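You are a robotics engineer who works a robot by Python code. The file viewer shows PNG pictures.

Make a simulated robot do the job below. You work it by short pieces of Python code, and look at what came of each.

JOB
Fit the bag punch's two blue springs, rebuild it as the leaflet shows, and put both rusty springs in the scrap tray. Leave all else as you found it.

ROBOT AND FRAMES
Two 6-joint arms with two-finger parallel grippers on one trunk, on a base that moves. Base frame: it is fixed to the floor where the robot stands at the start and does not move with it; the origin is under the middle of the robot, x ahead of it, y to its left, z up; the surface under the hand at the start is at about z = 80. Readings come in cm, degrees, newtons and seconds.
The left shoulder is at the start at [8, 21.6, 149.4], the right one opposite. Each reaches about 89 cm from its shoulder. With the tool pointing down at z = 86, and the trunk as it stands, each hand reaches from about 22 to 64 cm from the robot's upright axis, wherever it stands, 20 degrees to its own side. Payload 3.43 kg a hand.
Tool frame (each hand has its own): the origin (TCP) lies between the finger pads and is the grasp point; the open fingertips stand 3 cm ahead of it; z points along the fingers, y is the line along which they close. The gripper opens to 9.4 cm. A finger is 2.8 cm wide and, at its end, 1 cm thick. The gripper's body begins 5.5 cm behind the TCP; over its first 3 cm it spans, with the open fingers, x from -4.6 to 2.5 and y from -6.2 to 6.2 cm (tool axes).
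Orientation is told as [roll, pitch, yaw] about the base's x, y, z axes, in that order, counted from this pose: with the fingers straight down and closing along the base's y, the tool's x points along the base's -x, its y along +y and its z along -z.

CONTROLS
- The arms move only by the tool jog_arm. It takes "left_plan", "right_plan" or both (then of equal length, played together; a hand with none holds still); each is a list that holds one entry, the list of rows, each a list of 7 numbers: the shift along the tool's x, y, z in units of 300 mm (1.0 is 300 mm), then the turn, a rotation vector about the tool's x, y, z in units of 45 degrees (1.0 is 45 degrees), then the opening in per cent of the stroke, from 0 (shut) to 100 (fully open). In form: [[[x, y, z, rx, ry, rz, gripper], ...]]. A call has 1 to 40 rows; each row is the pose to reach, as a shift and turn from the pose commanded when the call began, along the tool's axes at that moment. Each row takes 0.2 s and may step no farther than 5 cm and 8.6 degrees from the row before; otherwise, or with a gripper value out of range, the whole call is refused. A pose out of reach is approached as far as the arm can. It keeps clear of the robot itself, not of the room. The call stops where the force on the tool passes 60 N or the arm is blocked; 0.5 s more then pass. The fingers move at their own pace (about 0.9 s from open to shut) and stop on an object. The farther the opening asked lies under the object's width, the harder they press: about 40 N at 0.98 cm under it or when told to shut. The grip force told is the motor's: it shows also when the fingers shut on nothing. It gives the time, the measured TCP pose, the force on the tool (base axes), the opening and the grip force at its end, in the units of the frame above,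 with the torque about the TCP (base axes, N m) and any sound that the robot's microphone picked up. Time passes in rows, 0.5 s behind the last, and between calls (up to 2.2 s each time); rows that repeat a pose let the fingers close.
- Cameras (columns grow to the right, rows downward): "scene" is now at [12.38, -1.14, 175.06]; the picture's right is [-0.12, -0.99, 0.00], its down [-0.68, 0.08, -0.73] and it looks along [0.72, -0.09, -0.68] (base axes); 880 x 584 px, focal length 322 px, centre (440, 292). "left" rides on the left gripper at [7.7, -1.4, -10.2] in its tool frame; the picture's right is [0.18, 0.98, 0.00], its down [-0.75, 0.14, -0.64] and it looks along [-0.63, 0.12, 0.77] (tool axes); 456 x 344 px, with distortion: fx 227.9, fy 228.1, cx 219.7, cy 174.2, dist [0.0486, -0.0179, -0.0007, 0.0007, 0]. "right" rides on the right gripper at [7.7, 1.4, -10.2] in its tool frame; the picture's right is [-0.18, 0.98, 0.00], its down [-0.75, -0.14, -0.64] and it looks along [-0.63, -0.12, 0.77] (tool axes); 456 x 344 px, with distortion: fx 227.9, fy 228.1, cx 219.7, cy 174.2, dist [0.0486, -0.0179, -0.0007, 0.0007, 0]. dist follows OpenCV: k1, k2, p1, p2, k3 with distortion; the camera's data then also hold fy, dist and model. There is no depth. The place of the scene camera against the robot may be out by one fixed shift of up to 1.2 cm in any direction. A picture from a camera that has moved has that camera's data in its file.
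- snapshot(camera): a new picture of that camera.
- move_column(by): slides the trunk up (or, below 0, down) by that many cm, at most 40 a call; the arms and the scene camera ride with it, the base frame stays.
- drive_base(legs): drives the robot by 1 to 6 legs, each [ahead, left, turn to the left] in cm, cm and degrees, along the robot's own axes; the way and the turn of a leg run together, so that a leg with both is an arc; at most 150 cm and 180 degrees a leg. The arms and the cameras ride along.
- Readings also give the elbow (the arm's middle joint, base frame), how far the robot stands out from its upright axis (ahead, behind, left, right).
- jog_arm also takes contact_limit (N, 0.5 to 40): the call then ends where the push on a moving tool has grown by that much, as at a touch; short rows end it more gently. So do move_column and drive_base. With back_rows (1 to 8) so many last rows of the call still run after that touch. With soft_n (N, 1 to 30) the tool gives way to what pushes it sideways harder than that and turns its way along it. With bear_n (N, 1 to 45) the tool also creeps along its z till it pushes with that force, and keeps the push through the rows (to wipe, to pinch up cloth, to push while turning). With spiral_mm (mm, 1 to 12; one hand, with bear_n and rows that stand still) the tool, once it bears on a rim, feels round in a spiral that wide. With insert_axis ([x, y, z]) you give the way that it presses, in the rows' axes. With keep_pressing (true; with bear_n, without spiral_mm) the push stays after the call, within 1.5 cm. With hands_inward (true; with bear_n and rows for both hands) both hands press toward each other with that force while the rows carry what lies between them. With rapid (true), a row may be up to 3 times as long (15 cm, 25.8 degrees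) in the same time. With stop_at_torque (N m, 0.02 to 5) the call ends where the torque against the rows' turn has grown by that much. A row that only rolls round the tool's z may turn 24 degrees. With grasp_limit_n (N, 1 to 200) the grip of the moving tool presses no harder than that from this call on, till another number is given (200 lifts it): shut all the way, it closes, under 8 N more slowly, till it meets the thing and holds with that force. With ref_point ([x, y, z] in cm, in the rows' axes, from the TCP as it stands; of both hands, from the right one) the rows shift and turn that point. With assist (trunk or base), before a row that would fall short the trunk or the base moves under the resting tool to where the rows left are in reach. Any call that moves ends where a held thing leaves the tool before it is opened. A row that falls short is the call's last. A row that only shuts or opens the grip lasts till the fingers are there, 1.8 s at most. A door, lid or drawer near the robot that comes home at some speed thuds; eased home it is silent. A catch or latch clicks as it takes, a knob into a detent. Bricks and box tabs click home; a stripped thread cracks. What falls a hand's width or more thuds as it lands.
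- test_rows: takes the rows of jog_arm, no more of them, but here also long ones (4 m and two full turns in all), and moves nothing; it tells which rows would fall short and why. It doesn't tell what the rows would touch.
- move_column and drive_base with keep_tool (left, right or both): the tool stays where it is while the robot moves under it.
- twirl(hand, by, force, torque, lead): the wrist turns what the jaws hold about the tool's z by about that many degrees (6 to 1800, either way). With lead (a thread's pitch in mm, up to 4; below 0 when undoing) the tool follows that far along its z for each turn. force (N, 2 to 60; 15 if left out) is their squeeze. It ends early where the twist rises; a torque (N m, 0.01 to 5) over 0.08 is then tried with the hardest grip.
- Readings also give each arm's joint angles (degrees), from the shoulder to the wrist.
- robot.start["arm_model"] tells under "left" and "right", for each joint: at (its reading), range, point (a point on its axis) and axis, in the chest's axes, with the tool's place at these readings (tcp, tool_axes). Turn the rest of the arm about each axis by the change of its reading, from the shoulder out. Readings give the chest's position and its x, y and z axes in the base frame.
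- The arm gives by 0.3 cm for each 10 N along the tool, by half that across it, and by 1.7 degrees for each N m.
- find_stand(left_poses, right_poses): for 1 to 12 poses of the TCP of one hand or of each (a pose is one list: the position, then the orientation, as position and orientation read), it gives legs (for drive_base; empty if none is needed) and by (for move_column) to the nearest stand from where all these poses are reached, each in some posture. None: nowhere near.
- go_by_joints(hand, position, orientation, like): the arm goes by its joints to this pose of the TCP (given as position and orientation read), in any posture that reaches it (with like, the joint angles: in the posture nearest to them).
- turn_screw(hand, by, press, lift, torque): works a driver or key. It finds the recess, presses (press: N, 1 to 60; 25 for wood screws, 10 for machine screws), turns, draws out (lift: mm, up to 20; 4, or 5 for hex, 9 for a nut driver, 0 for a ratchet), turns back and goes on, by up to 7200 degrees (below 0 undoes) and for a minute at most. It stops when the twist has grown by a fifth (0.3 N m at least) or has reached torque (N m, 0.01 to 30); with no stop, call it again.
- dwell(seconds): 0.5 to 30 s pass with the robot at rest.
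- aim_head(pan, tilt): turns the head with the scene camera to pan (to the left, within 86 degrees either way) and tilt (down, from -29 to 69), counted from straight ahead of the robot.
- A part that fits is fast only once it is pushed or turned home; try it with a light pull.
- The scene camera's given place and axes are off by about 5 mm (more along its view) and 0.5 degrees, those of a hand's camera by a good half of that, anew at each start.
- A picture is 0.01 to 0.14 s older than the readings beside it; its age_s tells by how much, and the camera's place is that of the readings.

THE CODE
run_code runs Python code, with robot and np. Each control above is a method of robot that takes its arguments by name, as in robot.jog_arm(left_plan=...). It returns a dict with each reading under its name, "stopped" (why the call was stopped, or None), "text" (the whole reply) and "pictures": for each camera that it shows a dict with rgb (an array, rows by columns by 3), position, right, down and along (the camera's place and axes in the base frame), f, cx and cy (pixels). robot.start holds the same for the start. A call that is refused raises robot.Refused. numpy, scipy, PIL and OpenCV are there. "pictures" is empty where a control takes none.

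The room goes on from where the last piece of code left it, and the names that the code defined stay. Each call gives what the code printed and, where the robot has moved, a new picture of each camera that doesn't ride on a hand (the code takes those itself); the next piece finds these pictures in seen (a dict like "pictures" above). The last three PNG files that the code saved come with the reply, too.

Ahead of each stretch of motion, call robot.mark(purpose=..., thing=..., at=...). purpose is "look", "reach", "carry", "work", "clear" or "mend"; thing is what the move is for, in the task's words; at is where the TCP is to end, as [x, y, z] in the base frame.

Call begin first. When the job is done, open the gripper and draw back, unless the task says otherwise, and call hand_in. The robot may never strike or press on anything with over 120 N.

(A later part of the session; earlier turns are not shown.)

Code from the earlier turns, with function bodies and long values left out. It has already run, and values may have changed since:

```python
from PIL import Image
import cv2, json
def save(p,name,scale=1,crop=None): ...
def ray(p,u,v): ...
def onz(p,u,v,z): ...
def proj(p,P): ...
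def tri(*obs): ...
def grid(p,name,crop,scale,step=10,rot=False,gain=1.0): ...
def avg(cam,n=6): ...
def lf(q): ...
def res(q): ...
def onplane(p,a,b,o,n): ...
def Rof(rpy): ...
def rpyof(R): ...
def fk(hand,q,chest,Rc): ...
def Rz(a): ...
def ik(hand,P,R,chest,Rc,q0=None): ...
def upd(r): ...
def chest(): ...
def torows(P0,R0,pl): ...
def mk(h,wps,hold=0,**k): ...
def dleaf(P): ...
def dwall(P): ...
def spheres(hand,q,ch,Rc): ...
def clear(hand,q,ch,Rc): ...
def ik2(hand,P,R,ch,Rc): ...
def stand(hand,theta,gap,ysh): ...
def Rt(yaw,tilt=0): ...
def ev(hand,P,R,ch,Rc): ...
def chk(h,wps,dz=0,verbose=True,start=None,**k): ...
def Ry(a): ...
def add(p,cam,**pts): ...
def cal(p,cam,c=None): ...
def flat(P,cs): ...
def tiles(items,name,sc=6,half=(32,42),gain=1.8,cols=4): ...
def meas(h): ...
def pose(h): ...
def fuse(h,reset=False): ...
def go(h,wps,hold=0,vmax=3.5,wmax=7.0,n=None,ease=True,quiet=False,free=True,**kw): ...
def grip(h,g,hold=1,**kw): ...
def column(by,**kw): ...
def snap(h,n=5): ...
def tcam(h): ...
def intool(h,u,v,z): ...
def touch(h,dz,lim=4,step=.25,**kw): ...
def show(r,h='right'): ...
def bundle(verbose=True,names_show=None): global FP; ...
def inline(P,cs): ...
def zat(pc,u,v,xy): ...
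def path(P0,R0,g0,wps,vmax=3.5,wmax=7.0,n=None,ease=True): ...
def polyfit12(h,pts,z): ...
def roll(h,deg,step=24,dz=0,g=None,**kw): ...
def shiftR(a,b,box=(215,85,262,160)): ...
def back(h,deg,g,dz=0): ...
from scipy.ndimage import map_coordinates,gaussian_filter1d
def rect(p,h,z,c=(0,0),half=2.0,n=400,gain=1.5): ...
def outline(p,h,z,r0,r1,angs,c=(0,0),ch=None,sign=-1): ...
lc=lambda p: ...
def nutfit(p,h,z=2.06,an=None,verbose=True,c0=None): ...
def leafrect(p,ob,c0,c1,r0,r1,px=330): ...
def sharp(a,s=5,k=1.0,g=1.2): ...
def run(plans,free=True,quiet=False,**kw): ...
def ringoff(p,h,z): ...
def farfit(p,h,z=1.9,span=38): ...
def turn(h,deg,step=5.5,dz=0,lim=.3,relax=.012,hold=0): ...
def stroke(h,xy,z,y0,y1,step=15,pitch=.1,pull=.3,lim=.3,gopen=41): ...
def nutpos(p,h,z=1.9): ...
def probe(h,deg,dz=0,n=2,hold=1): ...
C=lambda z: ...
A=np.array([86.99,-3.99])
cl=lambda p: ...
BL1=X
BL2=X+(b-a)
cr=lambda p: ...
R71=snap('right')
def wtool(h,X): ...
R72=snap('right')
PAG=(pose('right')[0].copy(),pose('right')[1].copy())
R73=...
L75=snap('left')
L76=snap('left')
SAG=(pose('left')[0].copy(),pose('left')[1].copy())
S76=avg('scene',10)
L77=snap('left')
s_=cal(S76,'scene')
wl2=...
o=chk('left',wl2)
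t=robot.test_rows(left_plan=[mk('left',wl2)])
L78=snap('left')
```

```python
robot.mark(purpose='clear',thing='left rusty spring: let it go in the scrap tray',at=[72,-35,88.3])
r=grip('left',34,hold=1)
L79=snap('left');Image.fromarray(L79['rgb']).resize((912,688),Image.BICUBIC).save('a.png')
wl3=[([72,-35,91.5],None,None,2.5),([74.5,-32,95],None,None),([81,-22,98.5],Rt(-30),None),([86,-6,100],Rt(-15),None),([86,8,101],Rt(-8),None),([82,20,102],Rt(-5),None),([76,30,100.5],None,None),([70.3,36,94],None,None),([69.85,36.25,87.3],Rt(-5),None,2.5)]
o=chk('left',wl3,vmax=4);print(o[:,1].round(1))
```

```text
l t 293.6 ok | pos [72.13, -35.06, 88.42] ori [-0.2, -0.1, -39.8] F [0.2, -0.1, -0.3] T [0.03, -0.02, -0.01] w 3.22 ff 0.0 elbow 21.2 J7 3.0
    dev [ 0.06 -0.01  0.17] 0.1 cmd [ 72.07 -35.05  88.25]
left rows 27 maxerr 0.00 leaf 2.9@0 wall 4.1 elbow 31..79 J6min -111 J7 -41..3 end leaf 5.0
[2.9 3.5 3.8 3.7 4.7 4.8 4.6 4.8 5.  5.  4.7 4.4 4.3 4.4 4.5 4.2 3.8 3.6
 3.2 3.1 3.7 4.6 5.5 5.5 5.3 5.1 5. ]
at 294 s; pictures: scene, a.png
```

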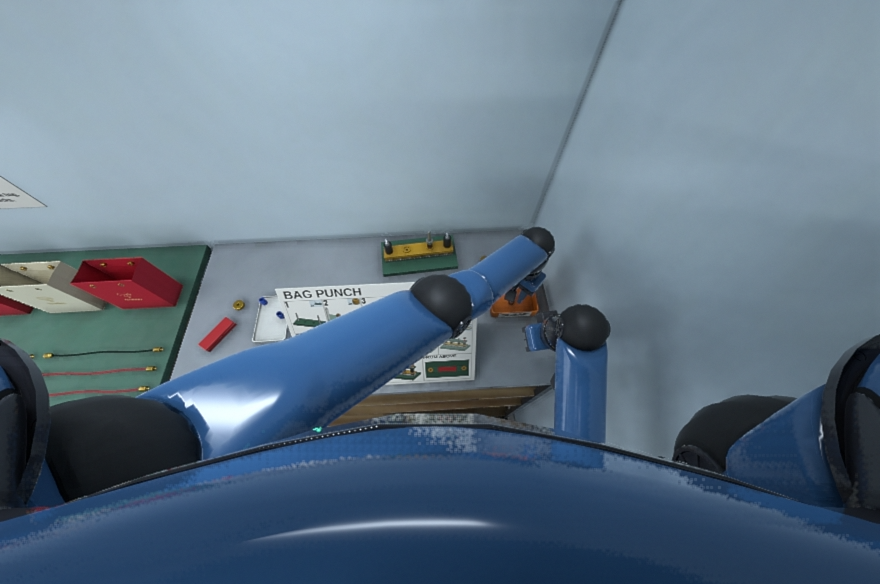

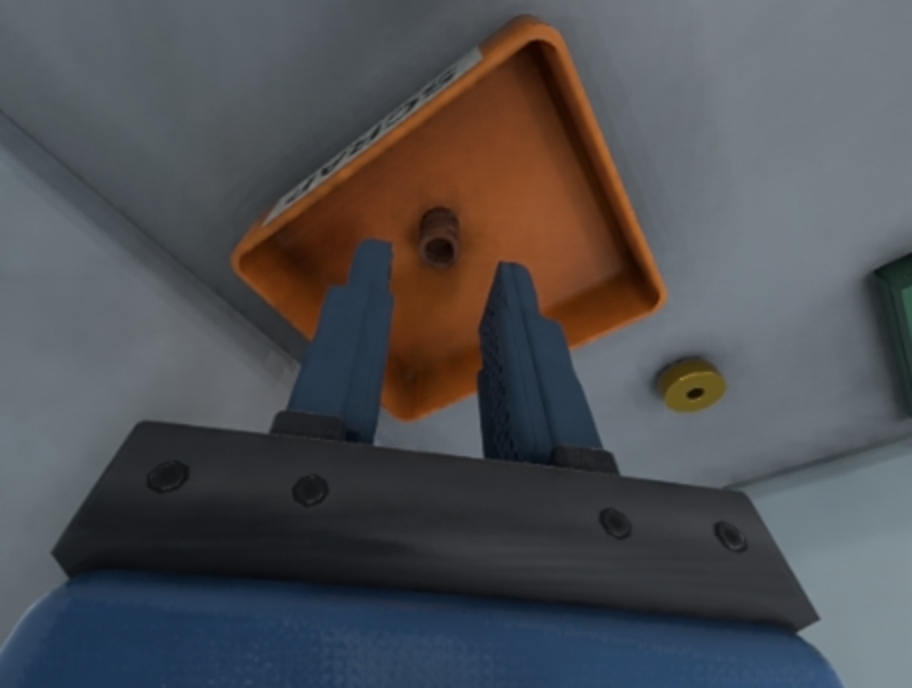

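```python
robot.mark(purpose='reach',thing='first blue spring',at=[69.85,36.25,84.6])
r=go('left',wl3,vmax=4)
L80=snap('left');Image.fromarray(L80['rgb']).resize((1368,1032),Image.BICUBIC).save('a.png')
grid(L80,'b.png',(180,90,260,170),10,10,gain=1.3)
print(proj(cl(L80),BL1),proj(cl(L80),BL2))
```

```text
l t 299.5 ok | pos [69.99, 36.2, 87.49] ori [0.2, 0.3, -5.3] F [0.0, 0.2, -0.2] T [-0.01, 0.0, -0.01] w 3.22 ff 0.0 elbow 64.7 J7 -41.4
    dev [ 0.14 -0.05  0.19] 0.5 cmd [69.92 36.22 87.39]
[[219.48 128.67]] [[119.15  53.32]]
at 299 s; pictures: scene, a.png, b.png
```

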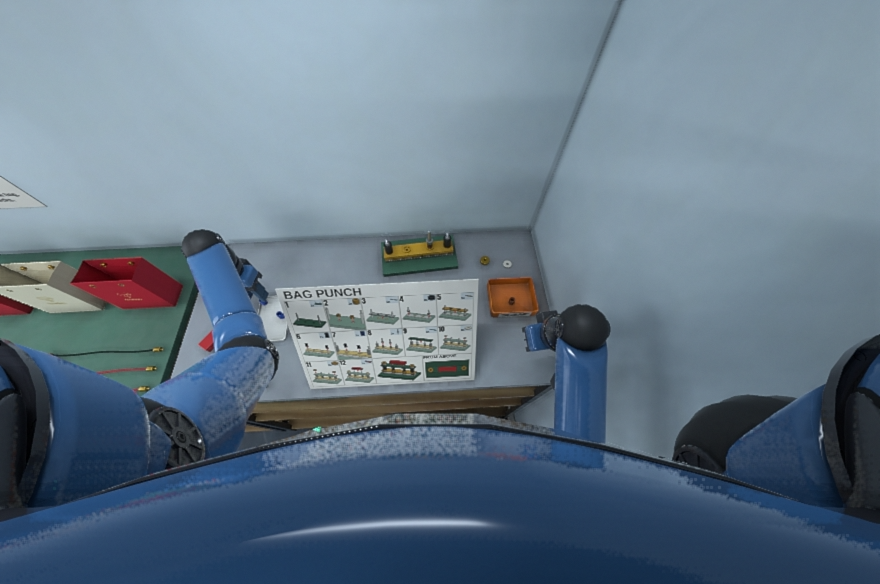

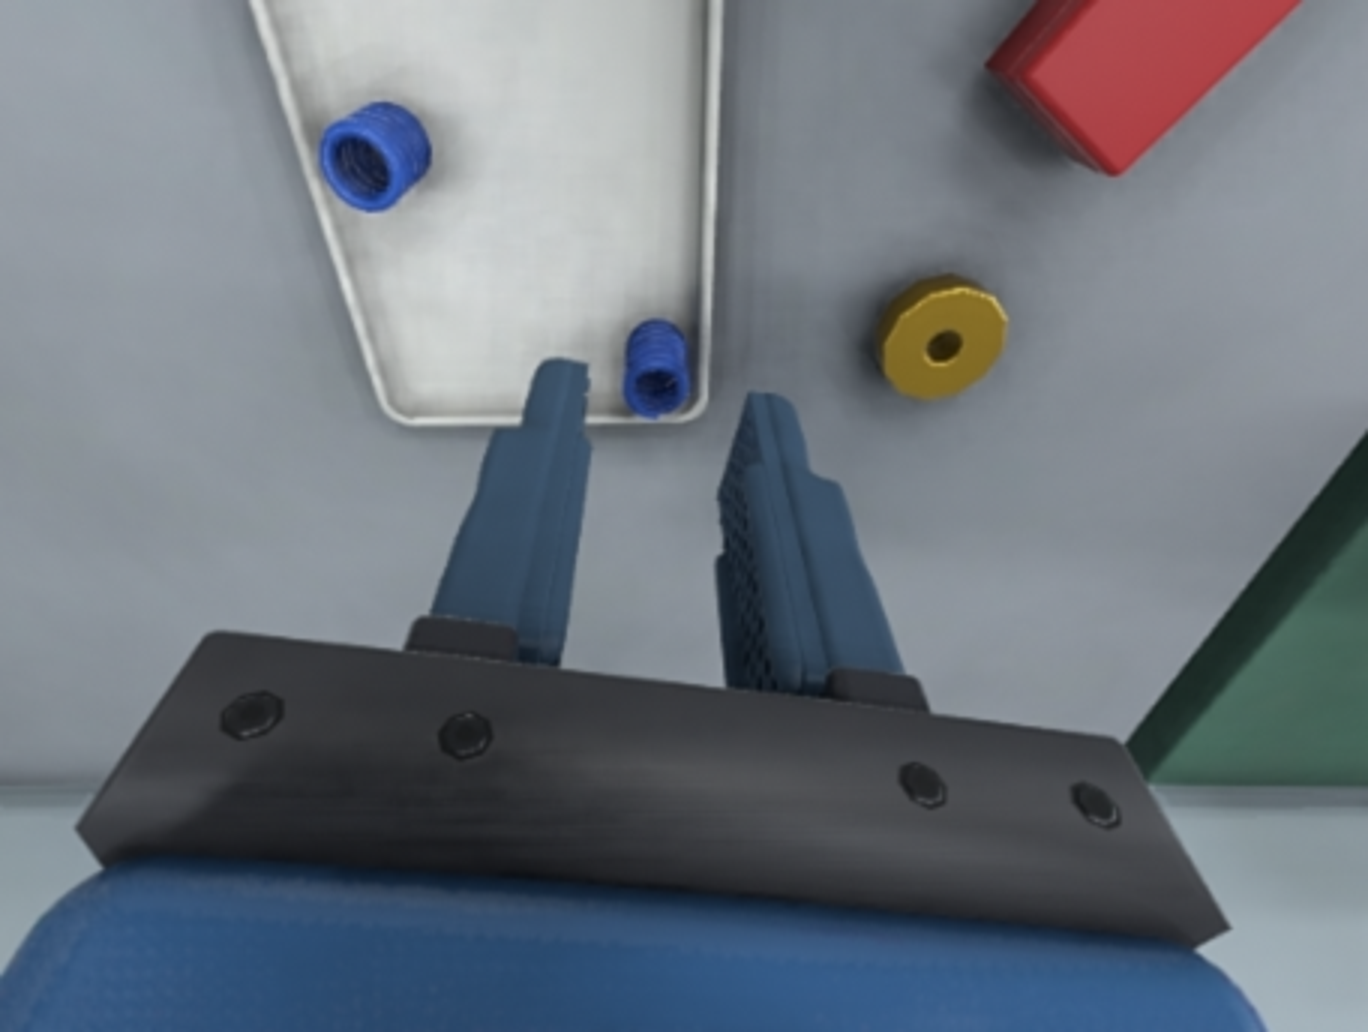

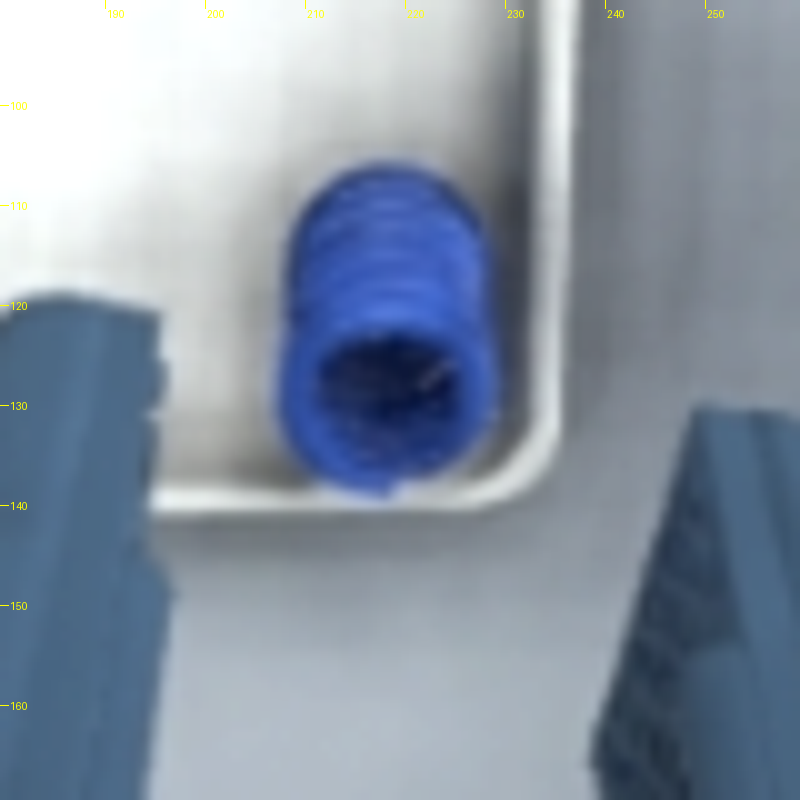

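```python
X=onz(cl(L80),218.3,128.5,82.65);BL2=onz(cl(L80),119.8,53.7,82.65);print(X,BL2)
r=go('left',[([X[0]-.03,X[1]+.02,84.6],Rt(-5),None,2.0)])
L81=snap('left')
tiles([(L75,(218,145)),(L81,(218,145))],'a.png',sc=8,half=(45,45),gain=1.5)
```

```text
[69.79 36.18 82.65] [65.62 30.15 82.65]
l t 300.6 ok | pos [69.87, 36.41, 84.63] ori [-0.4, 0.1, -4.7] F [1.2, 0.4, 0.5] T [-0.01, -0.02, 0.0] w 3.22 ff 0.1 elbow 58.3 J7 -41.1
    dev [0.11 0.21 0.03] 0.5 cmd [69.79 36.27 84.61]
at 301 s; pictures: scene, a.png
```

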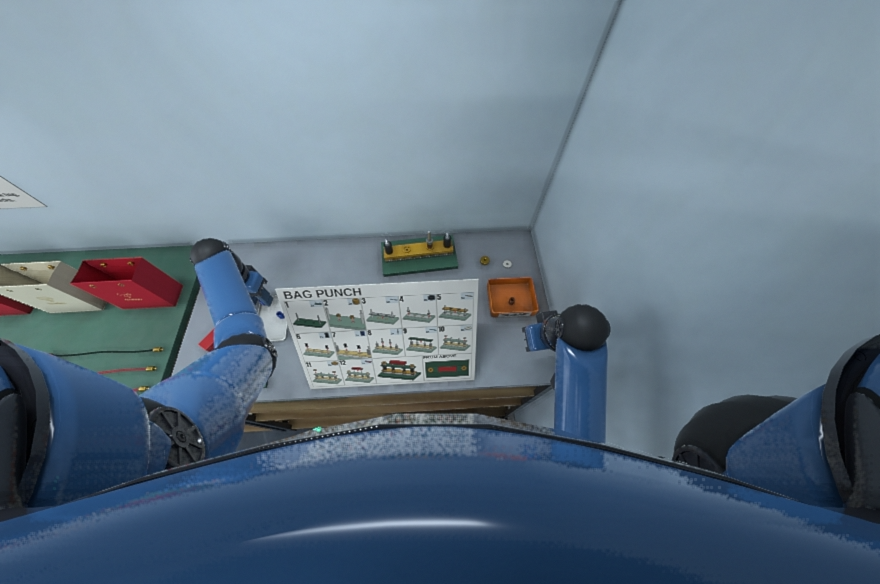

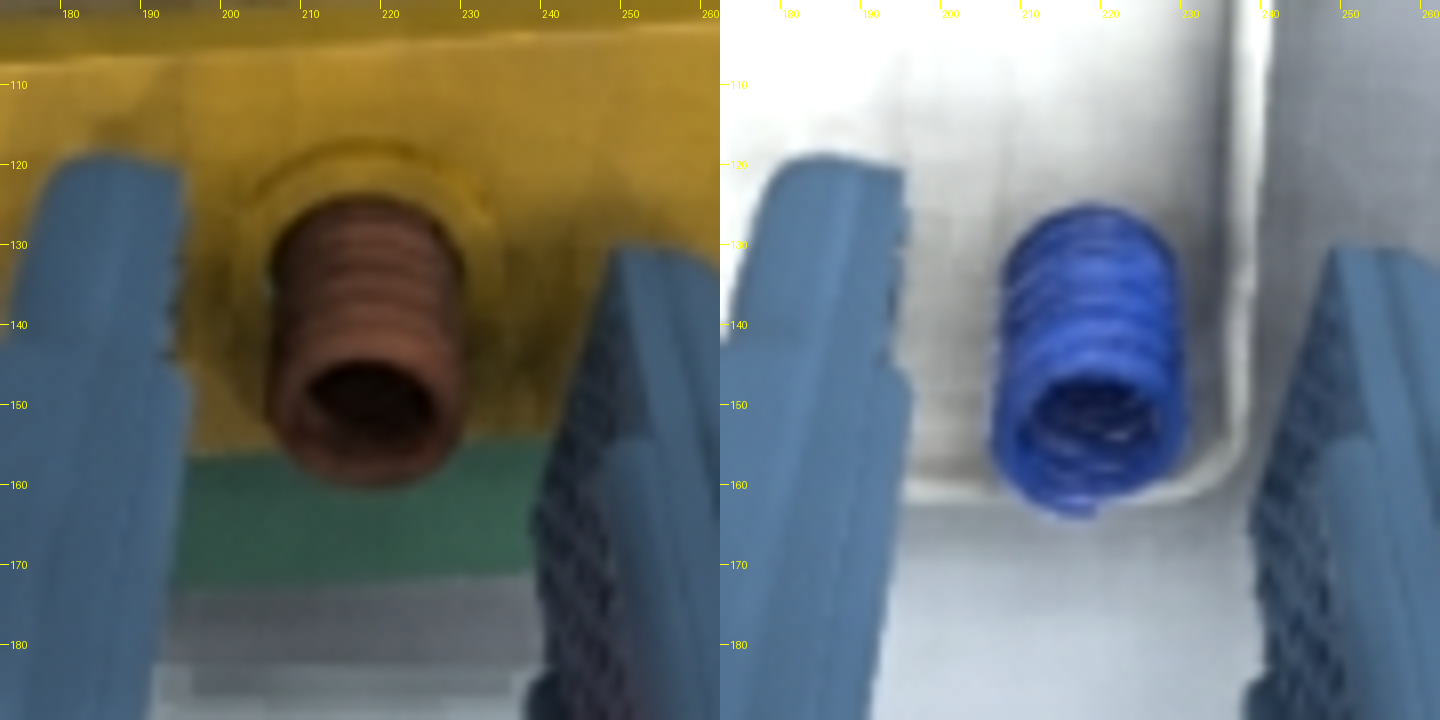

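```python
r=grip('left',0,hold=1)
L82=snap('left');P,R=pose('left')
wl4=[(P+[0,0,4],None,None,2.5),([71.5,35,96],None,None),([76,30,100.5],None,None),([82,20,102],None,None),([86,8,101],None,None),([87,-3.3,97.5],None,None),([87.01,-3.97,94.5],None,None),([87.01,-3.97,90.86],SAG[1],None,2.0)]
o=chk('left',wl4);print(o[:,1].round(1))
if o[:,1].min()>2.3 and o[:,0].max()<.05 and 1.2<r['left_grip_width']<1.8:
    robot.mark(purpose='carry',thing='first blue spring: into the left seat',at=[87.0,-3.95,88.7])
    r=go('left',wl4)
    L83=snap('left')
    tiles([(L76,(218,135)),(L82,(218,135)),(L77,(218,135)),(L83,(218,135))],'a.png',sc=8,half=(25,36),gain=1.6)
```

```text
l t 301.6 ok | pos [69.85, 36.26, 84.77] ori [-0.4, 0.1, -4.6] F [-0.2, -0.7, 0.9] T [-0.03, -0.01, 0.03] w 1.42 ff 39.4 elbow 58.4 J7 -41.1
    dev [ 0.06 -0.01  0.16] 0.4 cmd [69.79 36.27 84.61]
left rows 21 maxerr 0.00 leaf 3.1@7 wall 4.2 elbow 38..78 J6min -111 J7 -41..4 end leaf 3.4
[4.9 5.2 5.3 5.2 4.6 3.8 3.2 3.1 3.4 3.7 3.9 4.1 4.4 4.5 4.6 4.6 4.6 4.
 3.6 3.4 3.4]
l t 306.2 ok | pos [87.01, -4.01, 91.1] ori [-0.2, -0.1, -4.9] F [-0.2, 0.6, -0.2] T [-0.03, 0.01, 0.0] w 1.42 ff 39.8 elbow 39.5 J7 4.7
    dev [ 0.   -0.04  0.24] 0.2 cmd [87.01 -3.99 90.98]
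at 306 s; pictures: scene, a.png
```

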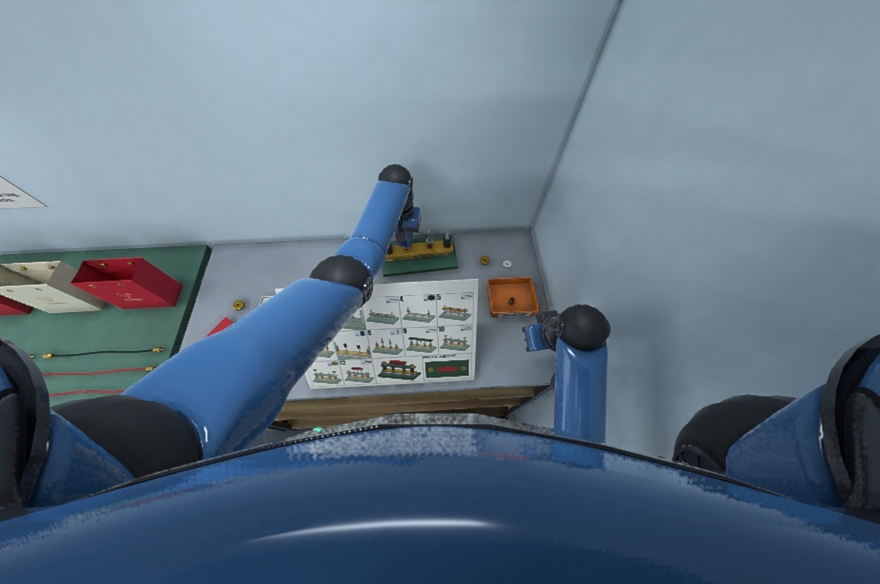

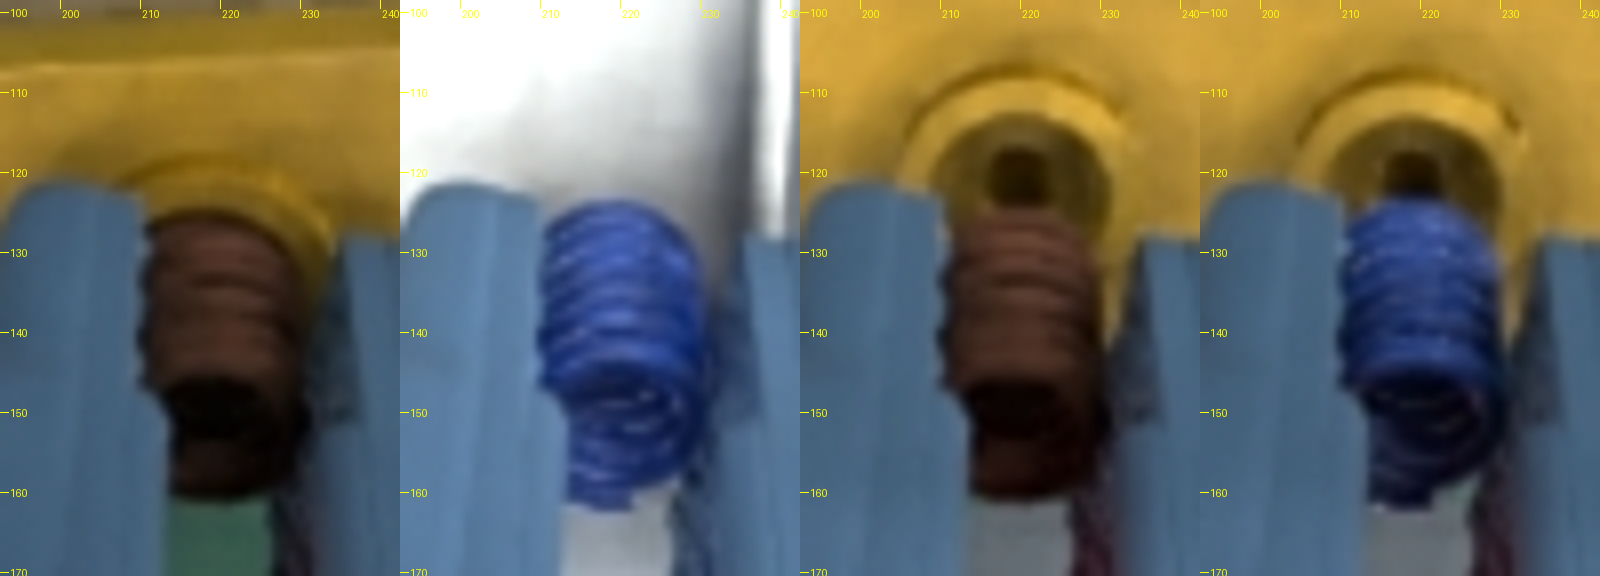

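```python
P,R=pose('left')
r=go('left',[([P[0]+.03,P[1]+.0,88.3],None,None)],n=9,ease=False,contact_limit=3)
L84=snap('left')
tiles([(L76,(218,135)),(L84,(218,135))],'a.png',sc=10,half=(40,40),gain=1.6)
```

```text
l t 308.2 STOP | pos [87.12, -4.03, 89.36] ori [-0.2, -0.1, -4.9] F [-0.5, 0.7, -0.4] T [-0.02, 0.0, 0.03] w 1.42 ff 40.1 elbow 32.0 J7 4.7
   >> ["stopped in row 8 (left hand): the force on the tool changed by as much as was asked; the commanded pose now lies on the row's line, as far along as the tool got"]
    dev [ 0.09 -0.04 -0.  ] 0.1 cmd [87.06 -4.   89.36]
at 308 s; pictures: scene, a.png
```

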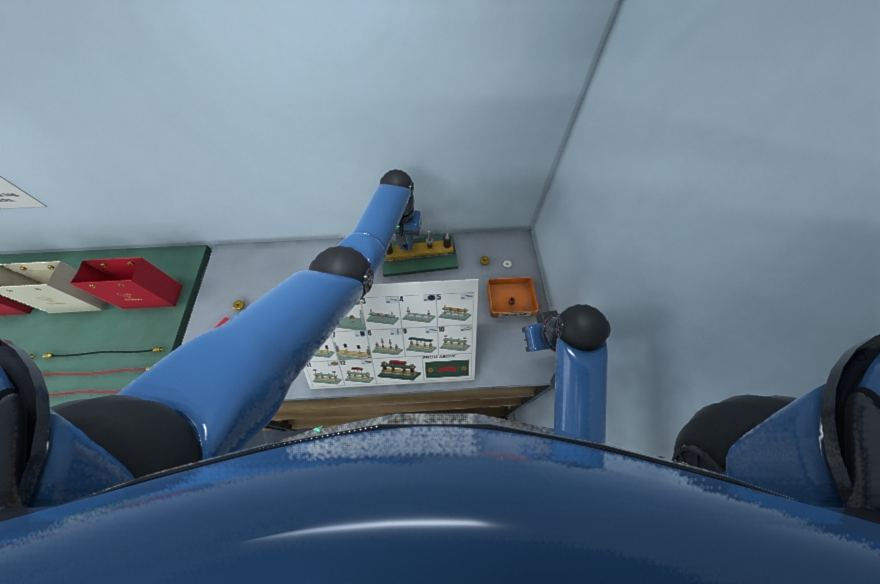

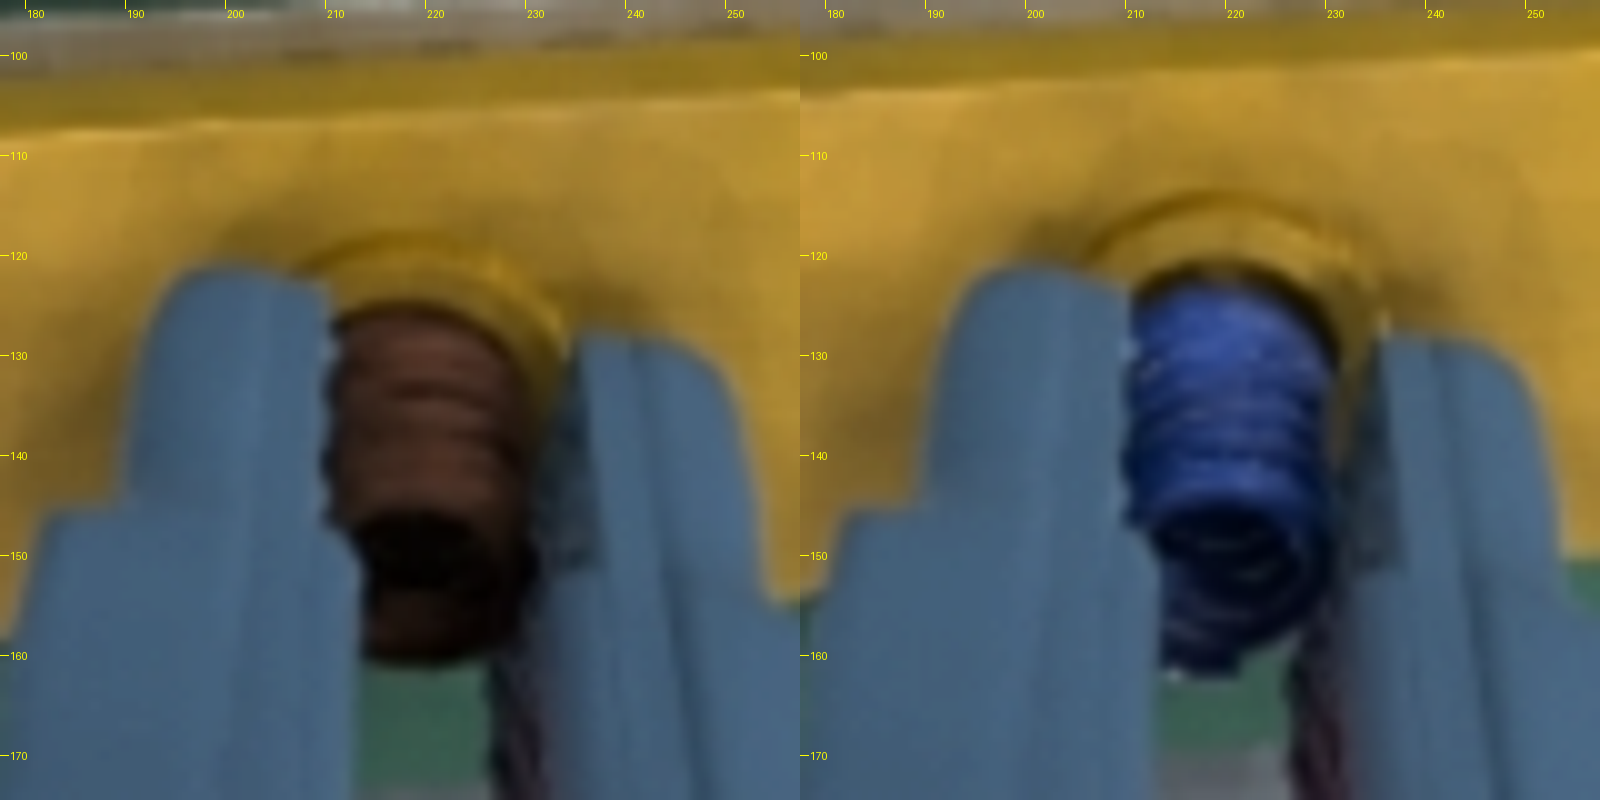

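```python
from PIL import ImageDraw
def rectim(p,h,z,half=1.8,n=480,gain=1.6,circ=(),c=(0,0)):
    im=Image.fromarray(rect(p,h,z,c=c,half=half,n=n,gain=gain));d=ImageDraw.Draw(im);k=n/(2*half)
    for (x,y,rad,col) in circ:
        u=n/2+(y-c[1])*k;v=n/2-(x-c[0])*k;d.ellipse([u-rad*k,v-rad*k,u+rad*k,v+rad*k],outline=col)
    d.line([(n/2-6,n/2),(n/2+6,n/2)],fill='white');d.line([(n/2,n/2-6),(n/2,n/2+6)],fill='white')
    return np.array(im)
ims=[rectim(L75,'left',3.95,circ=[(0,0,.92,'red')]),rectim(L77,'left',5.9,circ=[(0,0,.92,'red')]),rectim(L83,'left',6.1,circ=[(0,0,.92,'red')]),rectim(L84,'left',4.42,circ=[(0,0,.92,'red')])]
Image.fromarray(np.vstack([np.hstack(ims[:2]),np.hstack(ims[2:])])).save('a.png')
```

```text
at 308 s; pictures: a.png
```

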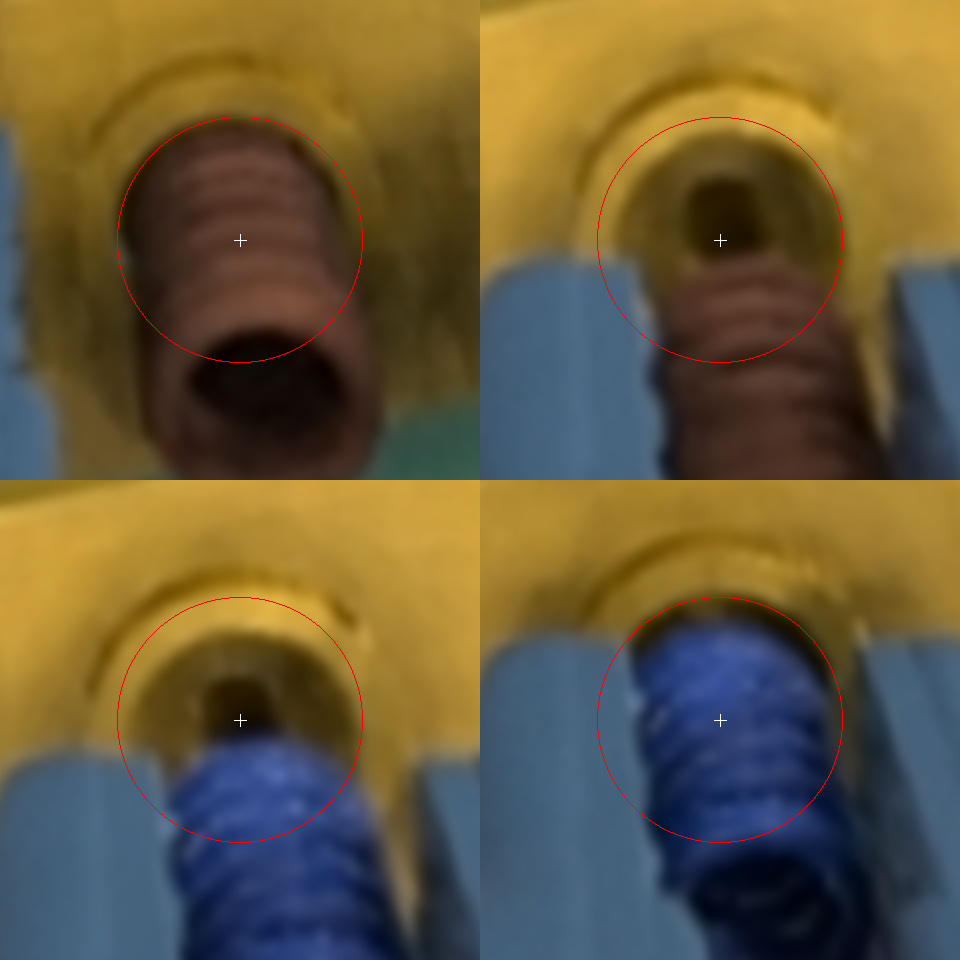

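```python
P,R=pose('left');T=P+R@np.array([.03,.11,0])
rows=[[.03/30,.11/30,0,0,0,0,0.]]+[[.03/30,.11/30,.22*(i+1)/30,0,0,0,0.] for i in range(4)]
r=run({'left':rows},contact_limit=4)
L85=snap('left')
Image.fromarray(np.hstack([ims[0],ims[3],rectim(L85,'left',pose('left')[0][2]-84.94,circ=[(0,0,.92,'red')])])).save('a.png')
```

```text
l t 309.7 STOP | pos [87.11, -3.96, 88.86] ori [-0.2, 0.0, -4.9] F [-1.0, -0.1, 0.8] T [0.0, 0.03, -0.04] w 1.42 ff 39.8 elbow 30.3 J7 4.5
   >> ["stopped in row 5 (left hand): the force on the tool changed by as much as was asked; the commanded pose now lies on the row's line, as far along as the tool got"]
    dev [ 0.07 -0.07  0.  ] 0.1 cmd [87.06 -3.91 88.86]
at 310 s; pictures: scene, a.png
```

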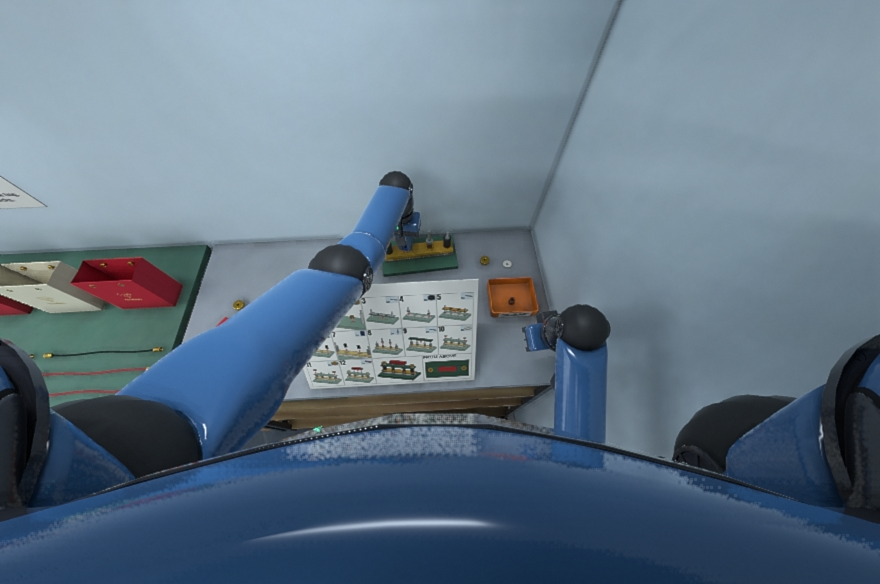

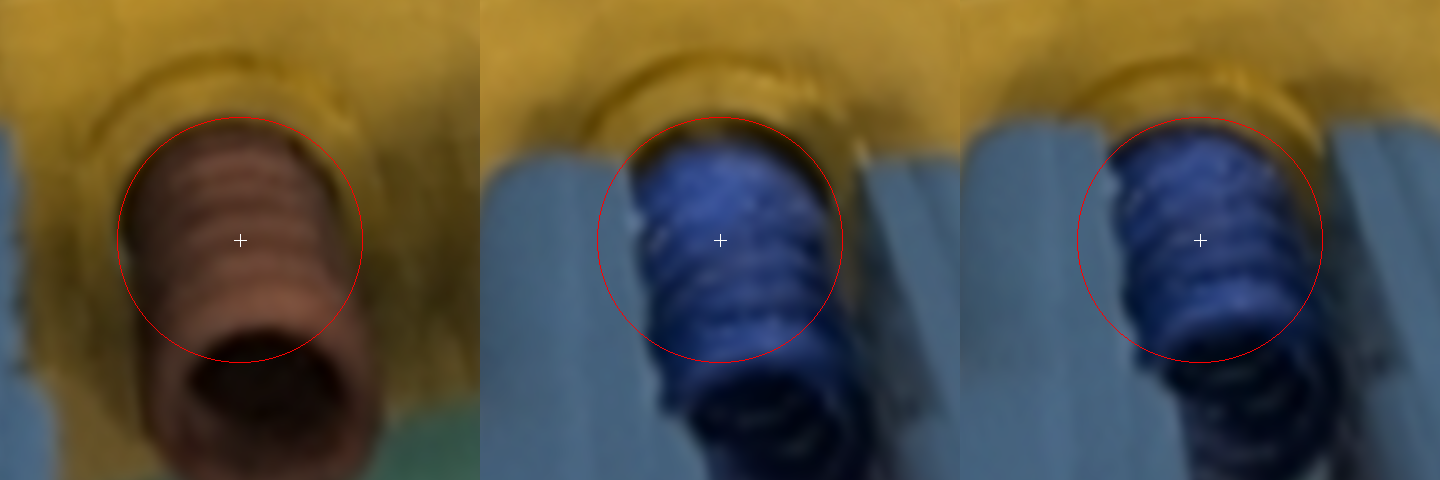

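```python
robot.mark(purpose='work',thing='first blue spring: press it home',at=[87.05,-3.92,88.8])
r=run({'left':[[0,0,.4/30,0,0,0,0.]]},free=False)
robot.mark(purpose='clear',thing='first blue spring',at=[84,17,101.5])
r=run({'left':[[0,0,-.4/30,0,0,0,0.],[0,0,-.4/30,0,0,0,34.],[0,0,-.4/30,0,0,0,34.]]},free=False)
L86=snap('left')
tiles([(L75,(218,140)),(L86,(218,140))],'a.png',sc=10,half=(35,35),gain=1.6)
Rr=snap('right');tiles([(R73,(222,120)),(Rr,(222,120))],'b.png',sc=6,half=(35,60),gain=1.6)
```

```text
l t 310.2 ok | pos [87.12, -3.96, 88.85] ori [-0.2, -0.1, -4.8] F [-1.7, -0.7, 7.5] T [-0.01, 0.1, 0.01] w 1.42 ff 40.2 elbow 28.6 J7 4.5
    dev [ 0.06 -0.05  0.39] 0.1 cmd [87.06 -3.91 88.46]
l t 311.2 ok | pos [86.99, -3.81, 88.78] ori [-0.2, -0.1, -5.0] F [-0.3, 0.0, 0.3] T [-0.01, -0.02, -0.02] w 3.23 ff 0.1 elbow 31.1 J7 4.3
    dev [-0.07  0.1  -0.08] 0.1 cmd [87.06 -3.91 88.86]
at 311 s; pictures: scene, a.png, b.png
```

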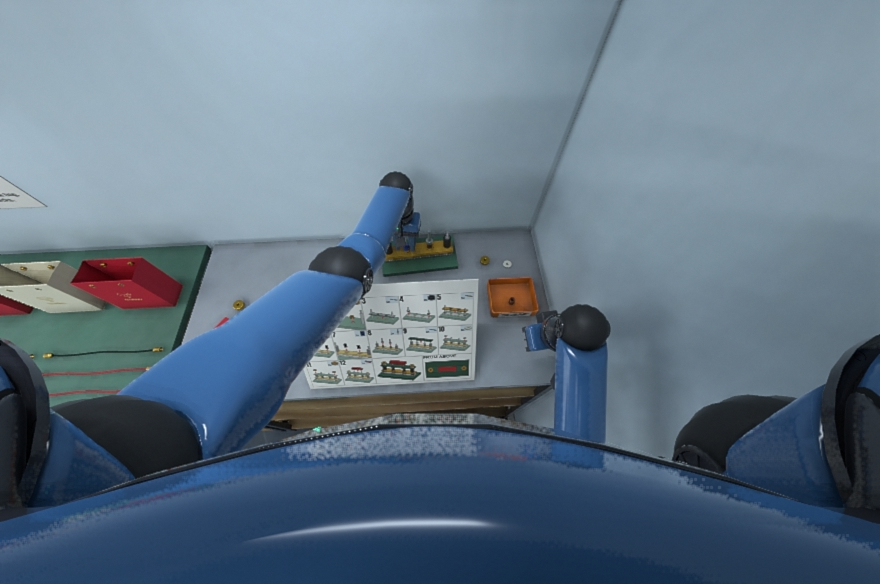

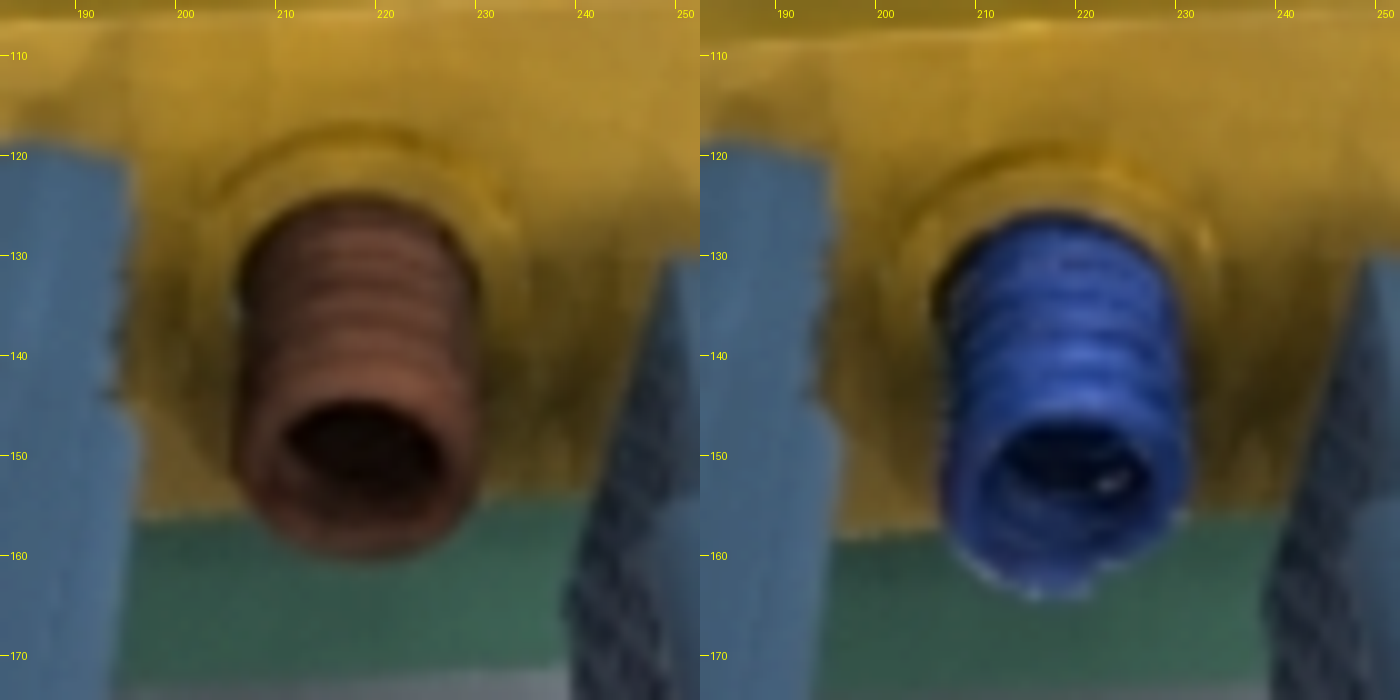

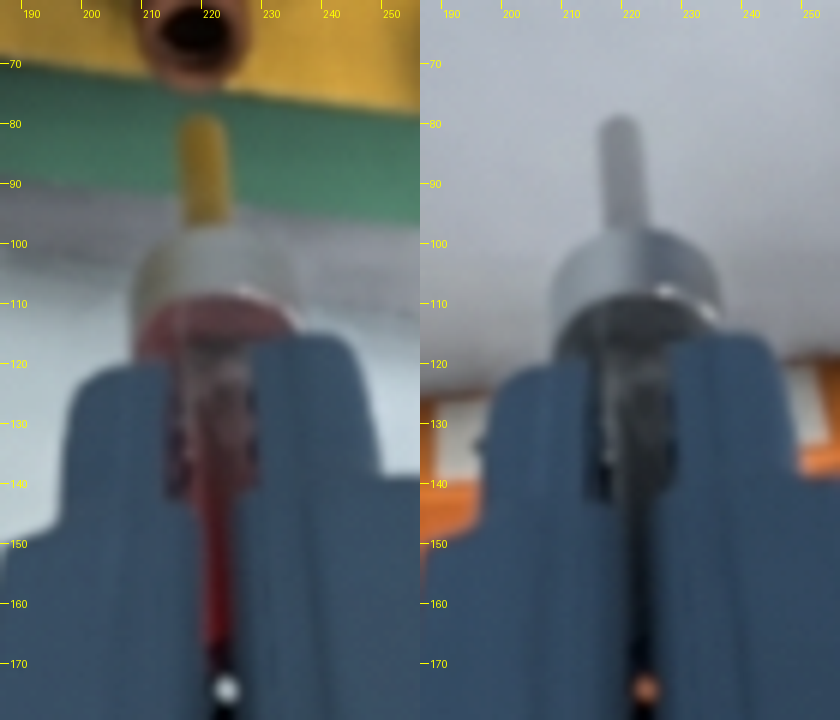

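```python
P,R=pose('left')
wl=[(P+[0,0,7.5],None,None,2.5),([86.5,4,100.5],None,None),([84,17,102],None,None)]
wr=[([73,-34,101],Rt(20,15),None),([82,-20,103],Rt(30,15),None),([85,-7,102],None,None),([86.69,-4.31,100],PAG[1],None),([86.69,-4.31,97.8],PAG[1],None,2.0)]
o1=chk('left',wl);o2=chk('right',wr);print(o1[:,1].round(1),o2[:,1].round(1))
n=len(o2)
rl=mk('left',wl);rl+=[rl[-1]]*(n-len(rl));rr=mk('right',wr)
if min(o1[:,1].min(),o2[:,1].min())>2.3 and max(o1[:,0].max(),o2[:,0].max())<.05:
    robot.mark(purpose='carry',thing='left punch: back into its place through the blue spring',at=[86.7,-4.3,92.3])
    r=run({'left':rl,'right':rr})
    R74=snap('right');tiles([(R73,(222,75)),(R74,(222,75))],'a.png',sc=8,half=(50,50),gain=1.6)
```

```text
left rows 11 maxerr 0.00 leaf 3.5@0 wall 4.1 elbow 35..70 J6min -109 J7 -16..4 end leaf 4.3
right rows 18 maxerr 0.00 leaf 3.9@12 wall 4.9 elbow 48..137 J6min -109 J7 -15..0 end leaf 4.9
[3.5 3.5 4.  4.5 4.6 4.6 4.5 4.4 4.3 4.3 4.3] [6.7 6.5 6.3 6.5 7.  7.3 7.4 7.8 6.9 6.  4.8 4.  3.9 4.2 4.9 5.5 5.1 4.9]
l t 315.9 ok | pos [83.97, 17.06, 102.08] ori [-0.2, -0.1, -5.0] F [0.0, -0.6, -0.4] T [0.02, 0.01, -0.02] w 3.23 ff 0.2 elbow 71.0 J7 -16.5
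    dev [-0.03  0.06  0.08] 0.1 cmd [ 83.99  17.03 102.04]
r t 315.9 ok | pos [86.58, -4.49, 97.79] ori [0.1, -15.2, 30.1] F [0.0, -0.7, -0.9] T [0.0, -0.01, 0.01] w 0.68 ff 40.1 elbow 49.9 J7 -0.1
    dev [-0.11 -0.18 -0.01] 0.2 cmd [86.64 -4.4  97.8 ]
at 316 s; pictures: scene, a.png
```

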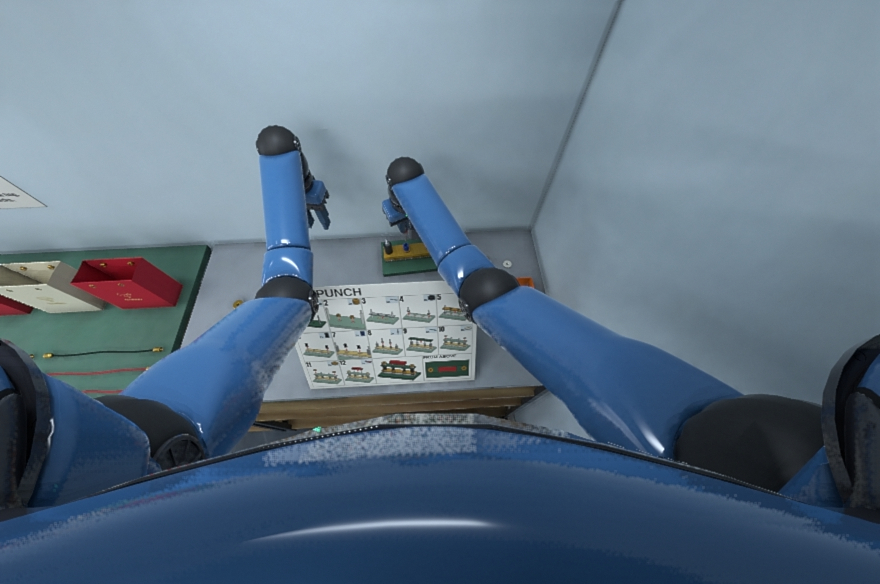

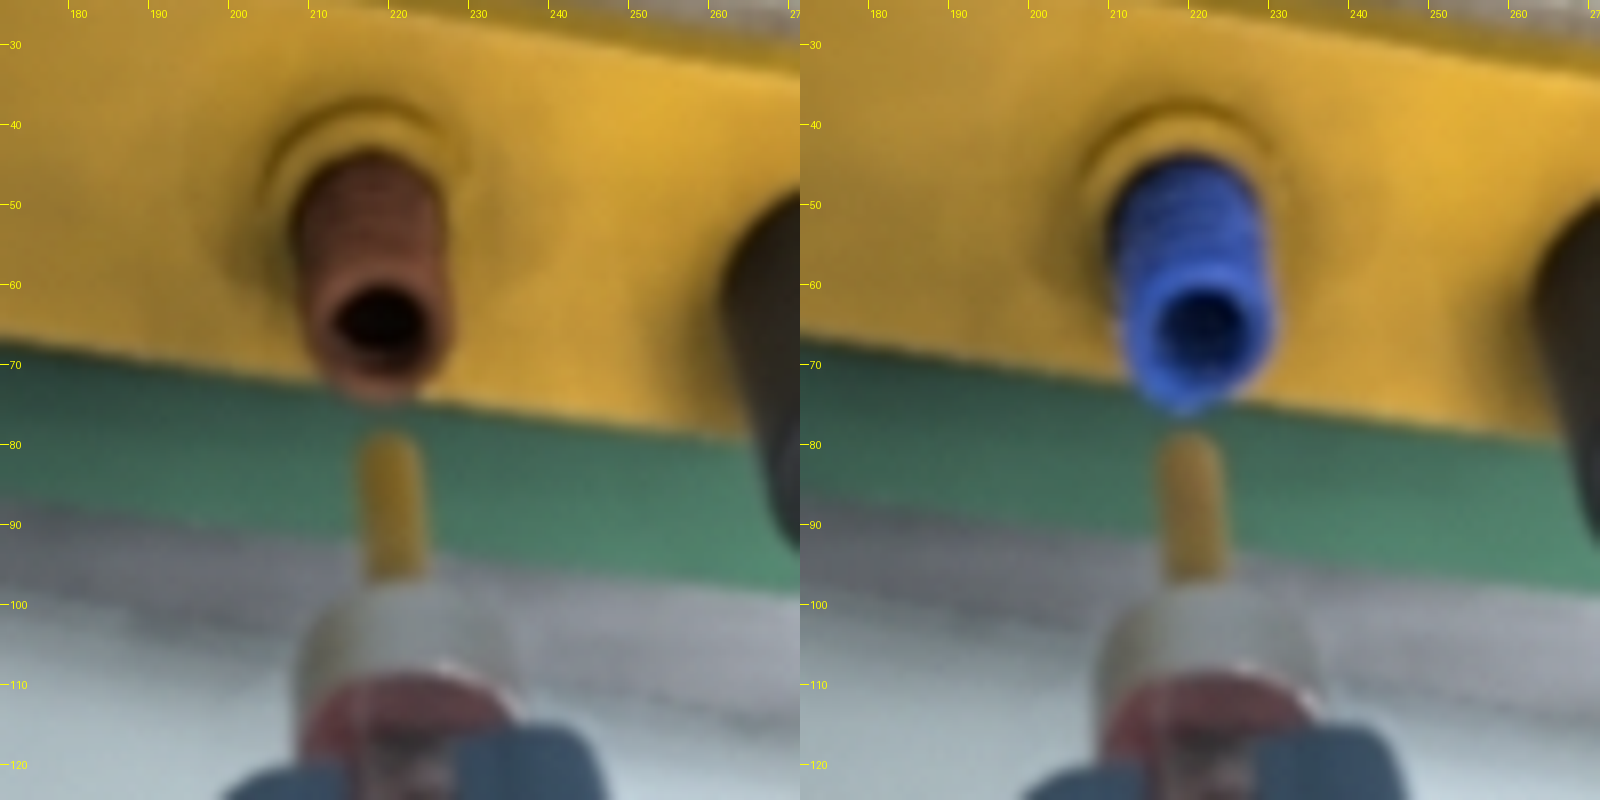

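```python
def wrect(p,h,c,z,half=2.5,n=250,P=None,R=None):
    """picture laid on the world plane z around c, from the tracked pose; rows = -x ... +x reversed, cols = +y ... -y"""
    P=p['tcp'] if P is None else P;R=p['R'] if R is None else R
    xs=np.linspace(half,-half,n);X,Y=np.meshgrid(xs,xs,indexing='ij')
    W=np.c_[X.ravel()+c[0],Y.ravel()+c[1],np.full(X.size,z)]
    uv=proj(tcam(h),(W-P)@R)
    return np.stack([map_coordinates(p['rgb'][...,k].astype(float),[uv[:,1],uv[:,0]],order=3,mode='nearest') for k in range(3)],-1).reshape(n,n,3)
def cupfit(p,h,c,z=84.93,a0=110,a1=250,r0=1.05,r1=1.5,show=None,az=0):
    """centre of the seat's dark outer edge, near side"""
    P,R=p['tcp'],p['R'];f=cv2.GaussianBlur(p['rgb'].astype(float)[...,:2].sum(2),(0,0),.5);c=np.array(c,float)
    an=np.radians(np.arange(a0,a1+.1,4.)+az);rs=np.linspace(r0,r1,46)
    best=None
    for dx in np.arange(-.4,.41,.02):
        for dy in np.arange(-.4,.41,.02):
            pts=lambda rad:proj(tcam(h),(np.c_[c[0]+dx+rad*np.cos(an),c[1]+dy+rad*np.sin(an),np.full(len(an),z)]-P)@R)
            a=pts(1.17);b=pts(1.37)
            sc=(map_coordinates(f,[a[:,1],a[:,0]],order=1)-map_coordinates(f,[b[:,1],b[:,0]],order=1)).mean()
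            if best is None or sc>best[0]: best=(sc,dx,dy)
    return np.round(best[1:],2),round(best[0],1)
for nm in ('R71','R72','R73','R74'): print(nm,cupfit(globals()[nm],'right',A,az=30,a0=125,a1=235),globals()[nm]['tcp'])
```

```text
R71 (array([0.18, 0.  ]), np.float64(6.7)) [86.67 -4.24 92.3 ]
R72 (array([ 0.28, -0.06]), np.float64(14.8)) [86.71 -4.32 92.3 ]
R73 (array([0.34, 0.08]), np.float64(29.1)) [86.69 -4.31 97.8 ]
R74 (array([0.26, 0.14]), np.float64(36.5)) [86.64 -4.4  97.8 ]
at 316 s; pictures: none, as the robot has not moved
```

```python
def match(p,ref,h,c,z,maskf,half=3.0,n=240,verbose=True):
    """where the scene appears in p against ref (cm, base axes): move the hand by this much to repeat ref's true pose"""
    a=wrect(ref,h,c,z,half,n);b=wrect(p,h,c,z,half,n);xs=np.linspace(half,-half,n);X,Y=np.meshgrid(xs,xs,indexing='ij');m=maskf(X,Y)
    g=lambda i:(lambda f:cv2.GaussianBlur(f,(0,0),2.5)-cv2.GaussianBlur(f,(0,0),10))(np.log(i[...,:2].sum(2).clip(5)))
    fa,fb=g(a),g(b);k=2*half/(n-1);ii,jj=np.nonzero(m);va=fa[ii,jj]-fa[ii,jj].mean()
    def cost(d):
        vb=map_coordinates(fb,[ii-d[0]/k,jj-d[1]/k],order=1,mode='nearest');vb=vb-vb.mean();return -va@vb/np.linalg.norm(va)/np.linalg.norm(vb)
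    gr=[(cost((dx,dy)),dx,dy) for dx in np.arange(-.5,.51,.05) for dy in np.arange(-.5,.51,.05)]
    from scipy.optimize import minimize
    f=minimize(cost,min(gr)[1:],method='Nelder-Mead',options=dict(xatol=.003,fatol=1e-5,initial_simplex=np.array(min(gr)[1:])+np.array([[0,0],[.03,0],[0,.03]])))
    if verbose: print('scene shift',f.x.round(3),'ncc %.2f'%-f.fun)
    return f.x
def ringmask(az):
    def f(X,Y):
        r=np.hypot(X,Y);a=(np.degrees(np.arctan2(Y,X))-az)%360
        return (r>1.0)&(r<1.65)&(a>105)&(a<255)
    return f
for nm in ('R71','R73','R74'): match(globals()[nm],R72,'right',A,84.7,ringmask(30))
match(R74,R73,'right',A,84.7,ringmask(30))
Image.fromarray(np.clip(np.hstack([wrect(q,'right',A,84.7,3,360) for q in (R71,R72,R73,R74)])*1.6,0,255).astype(np.uint8)).save('a.png')
```

```text
scene shift [-0.06  0.01] ncc 0.94
scene shift [0.04 0.13] ncc 0.95
scene shift [-0.04  0.18] ncc 0.93
scene shift [-0.07  0.05] ncc 0.96
at 316 s; pictures: a.png
```

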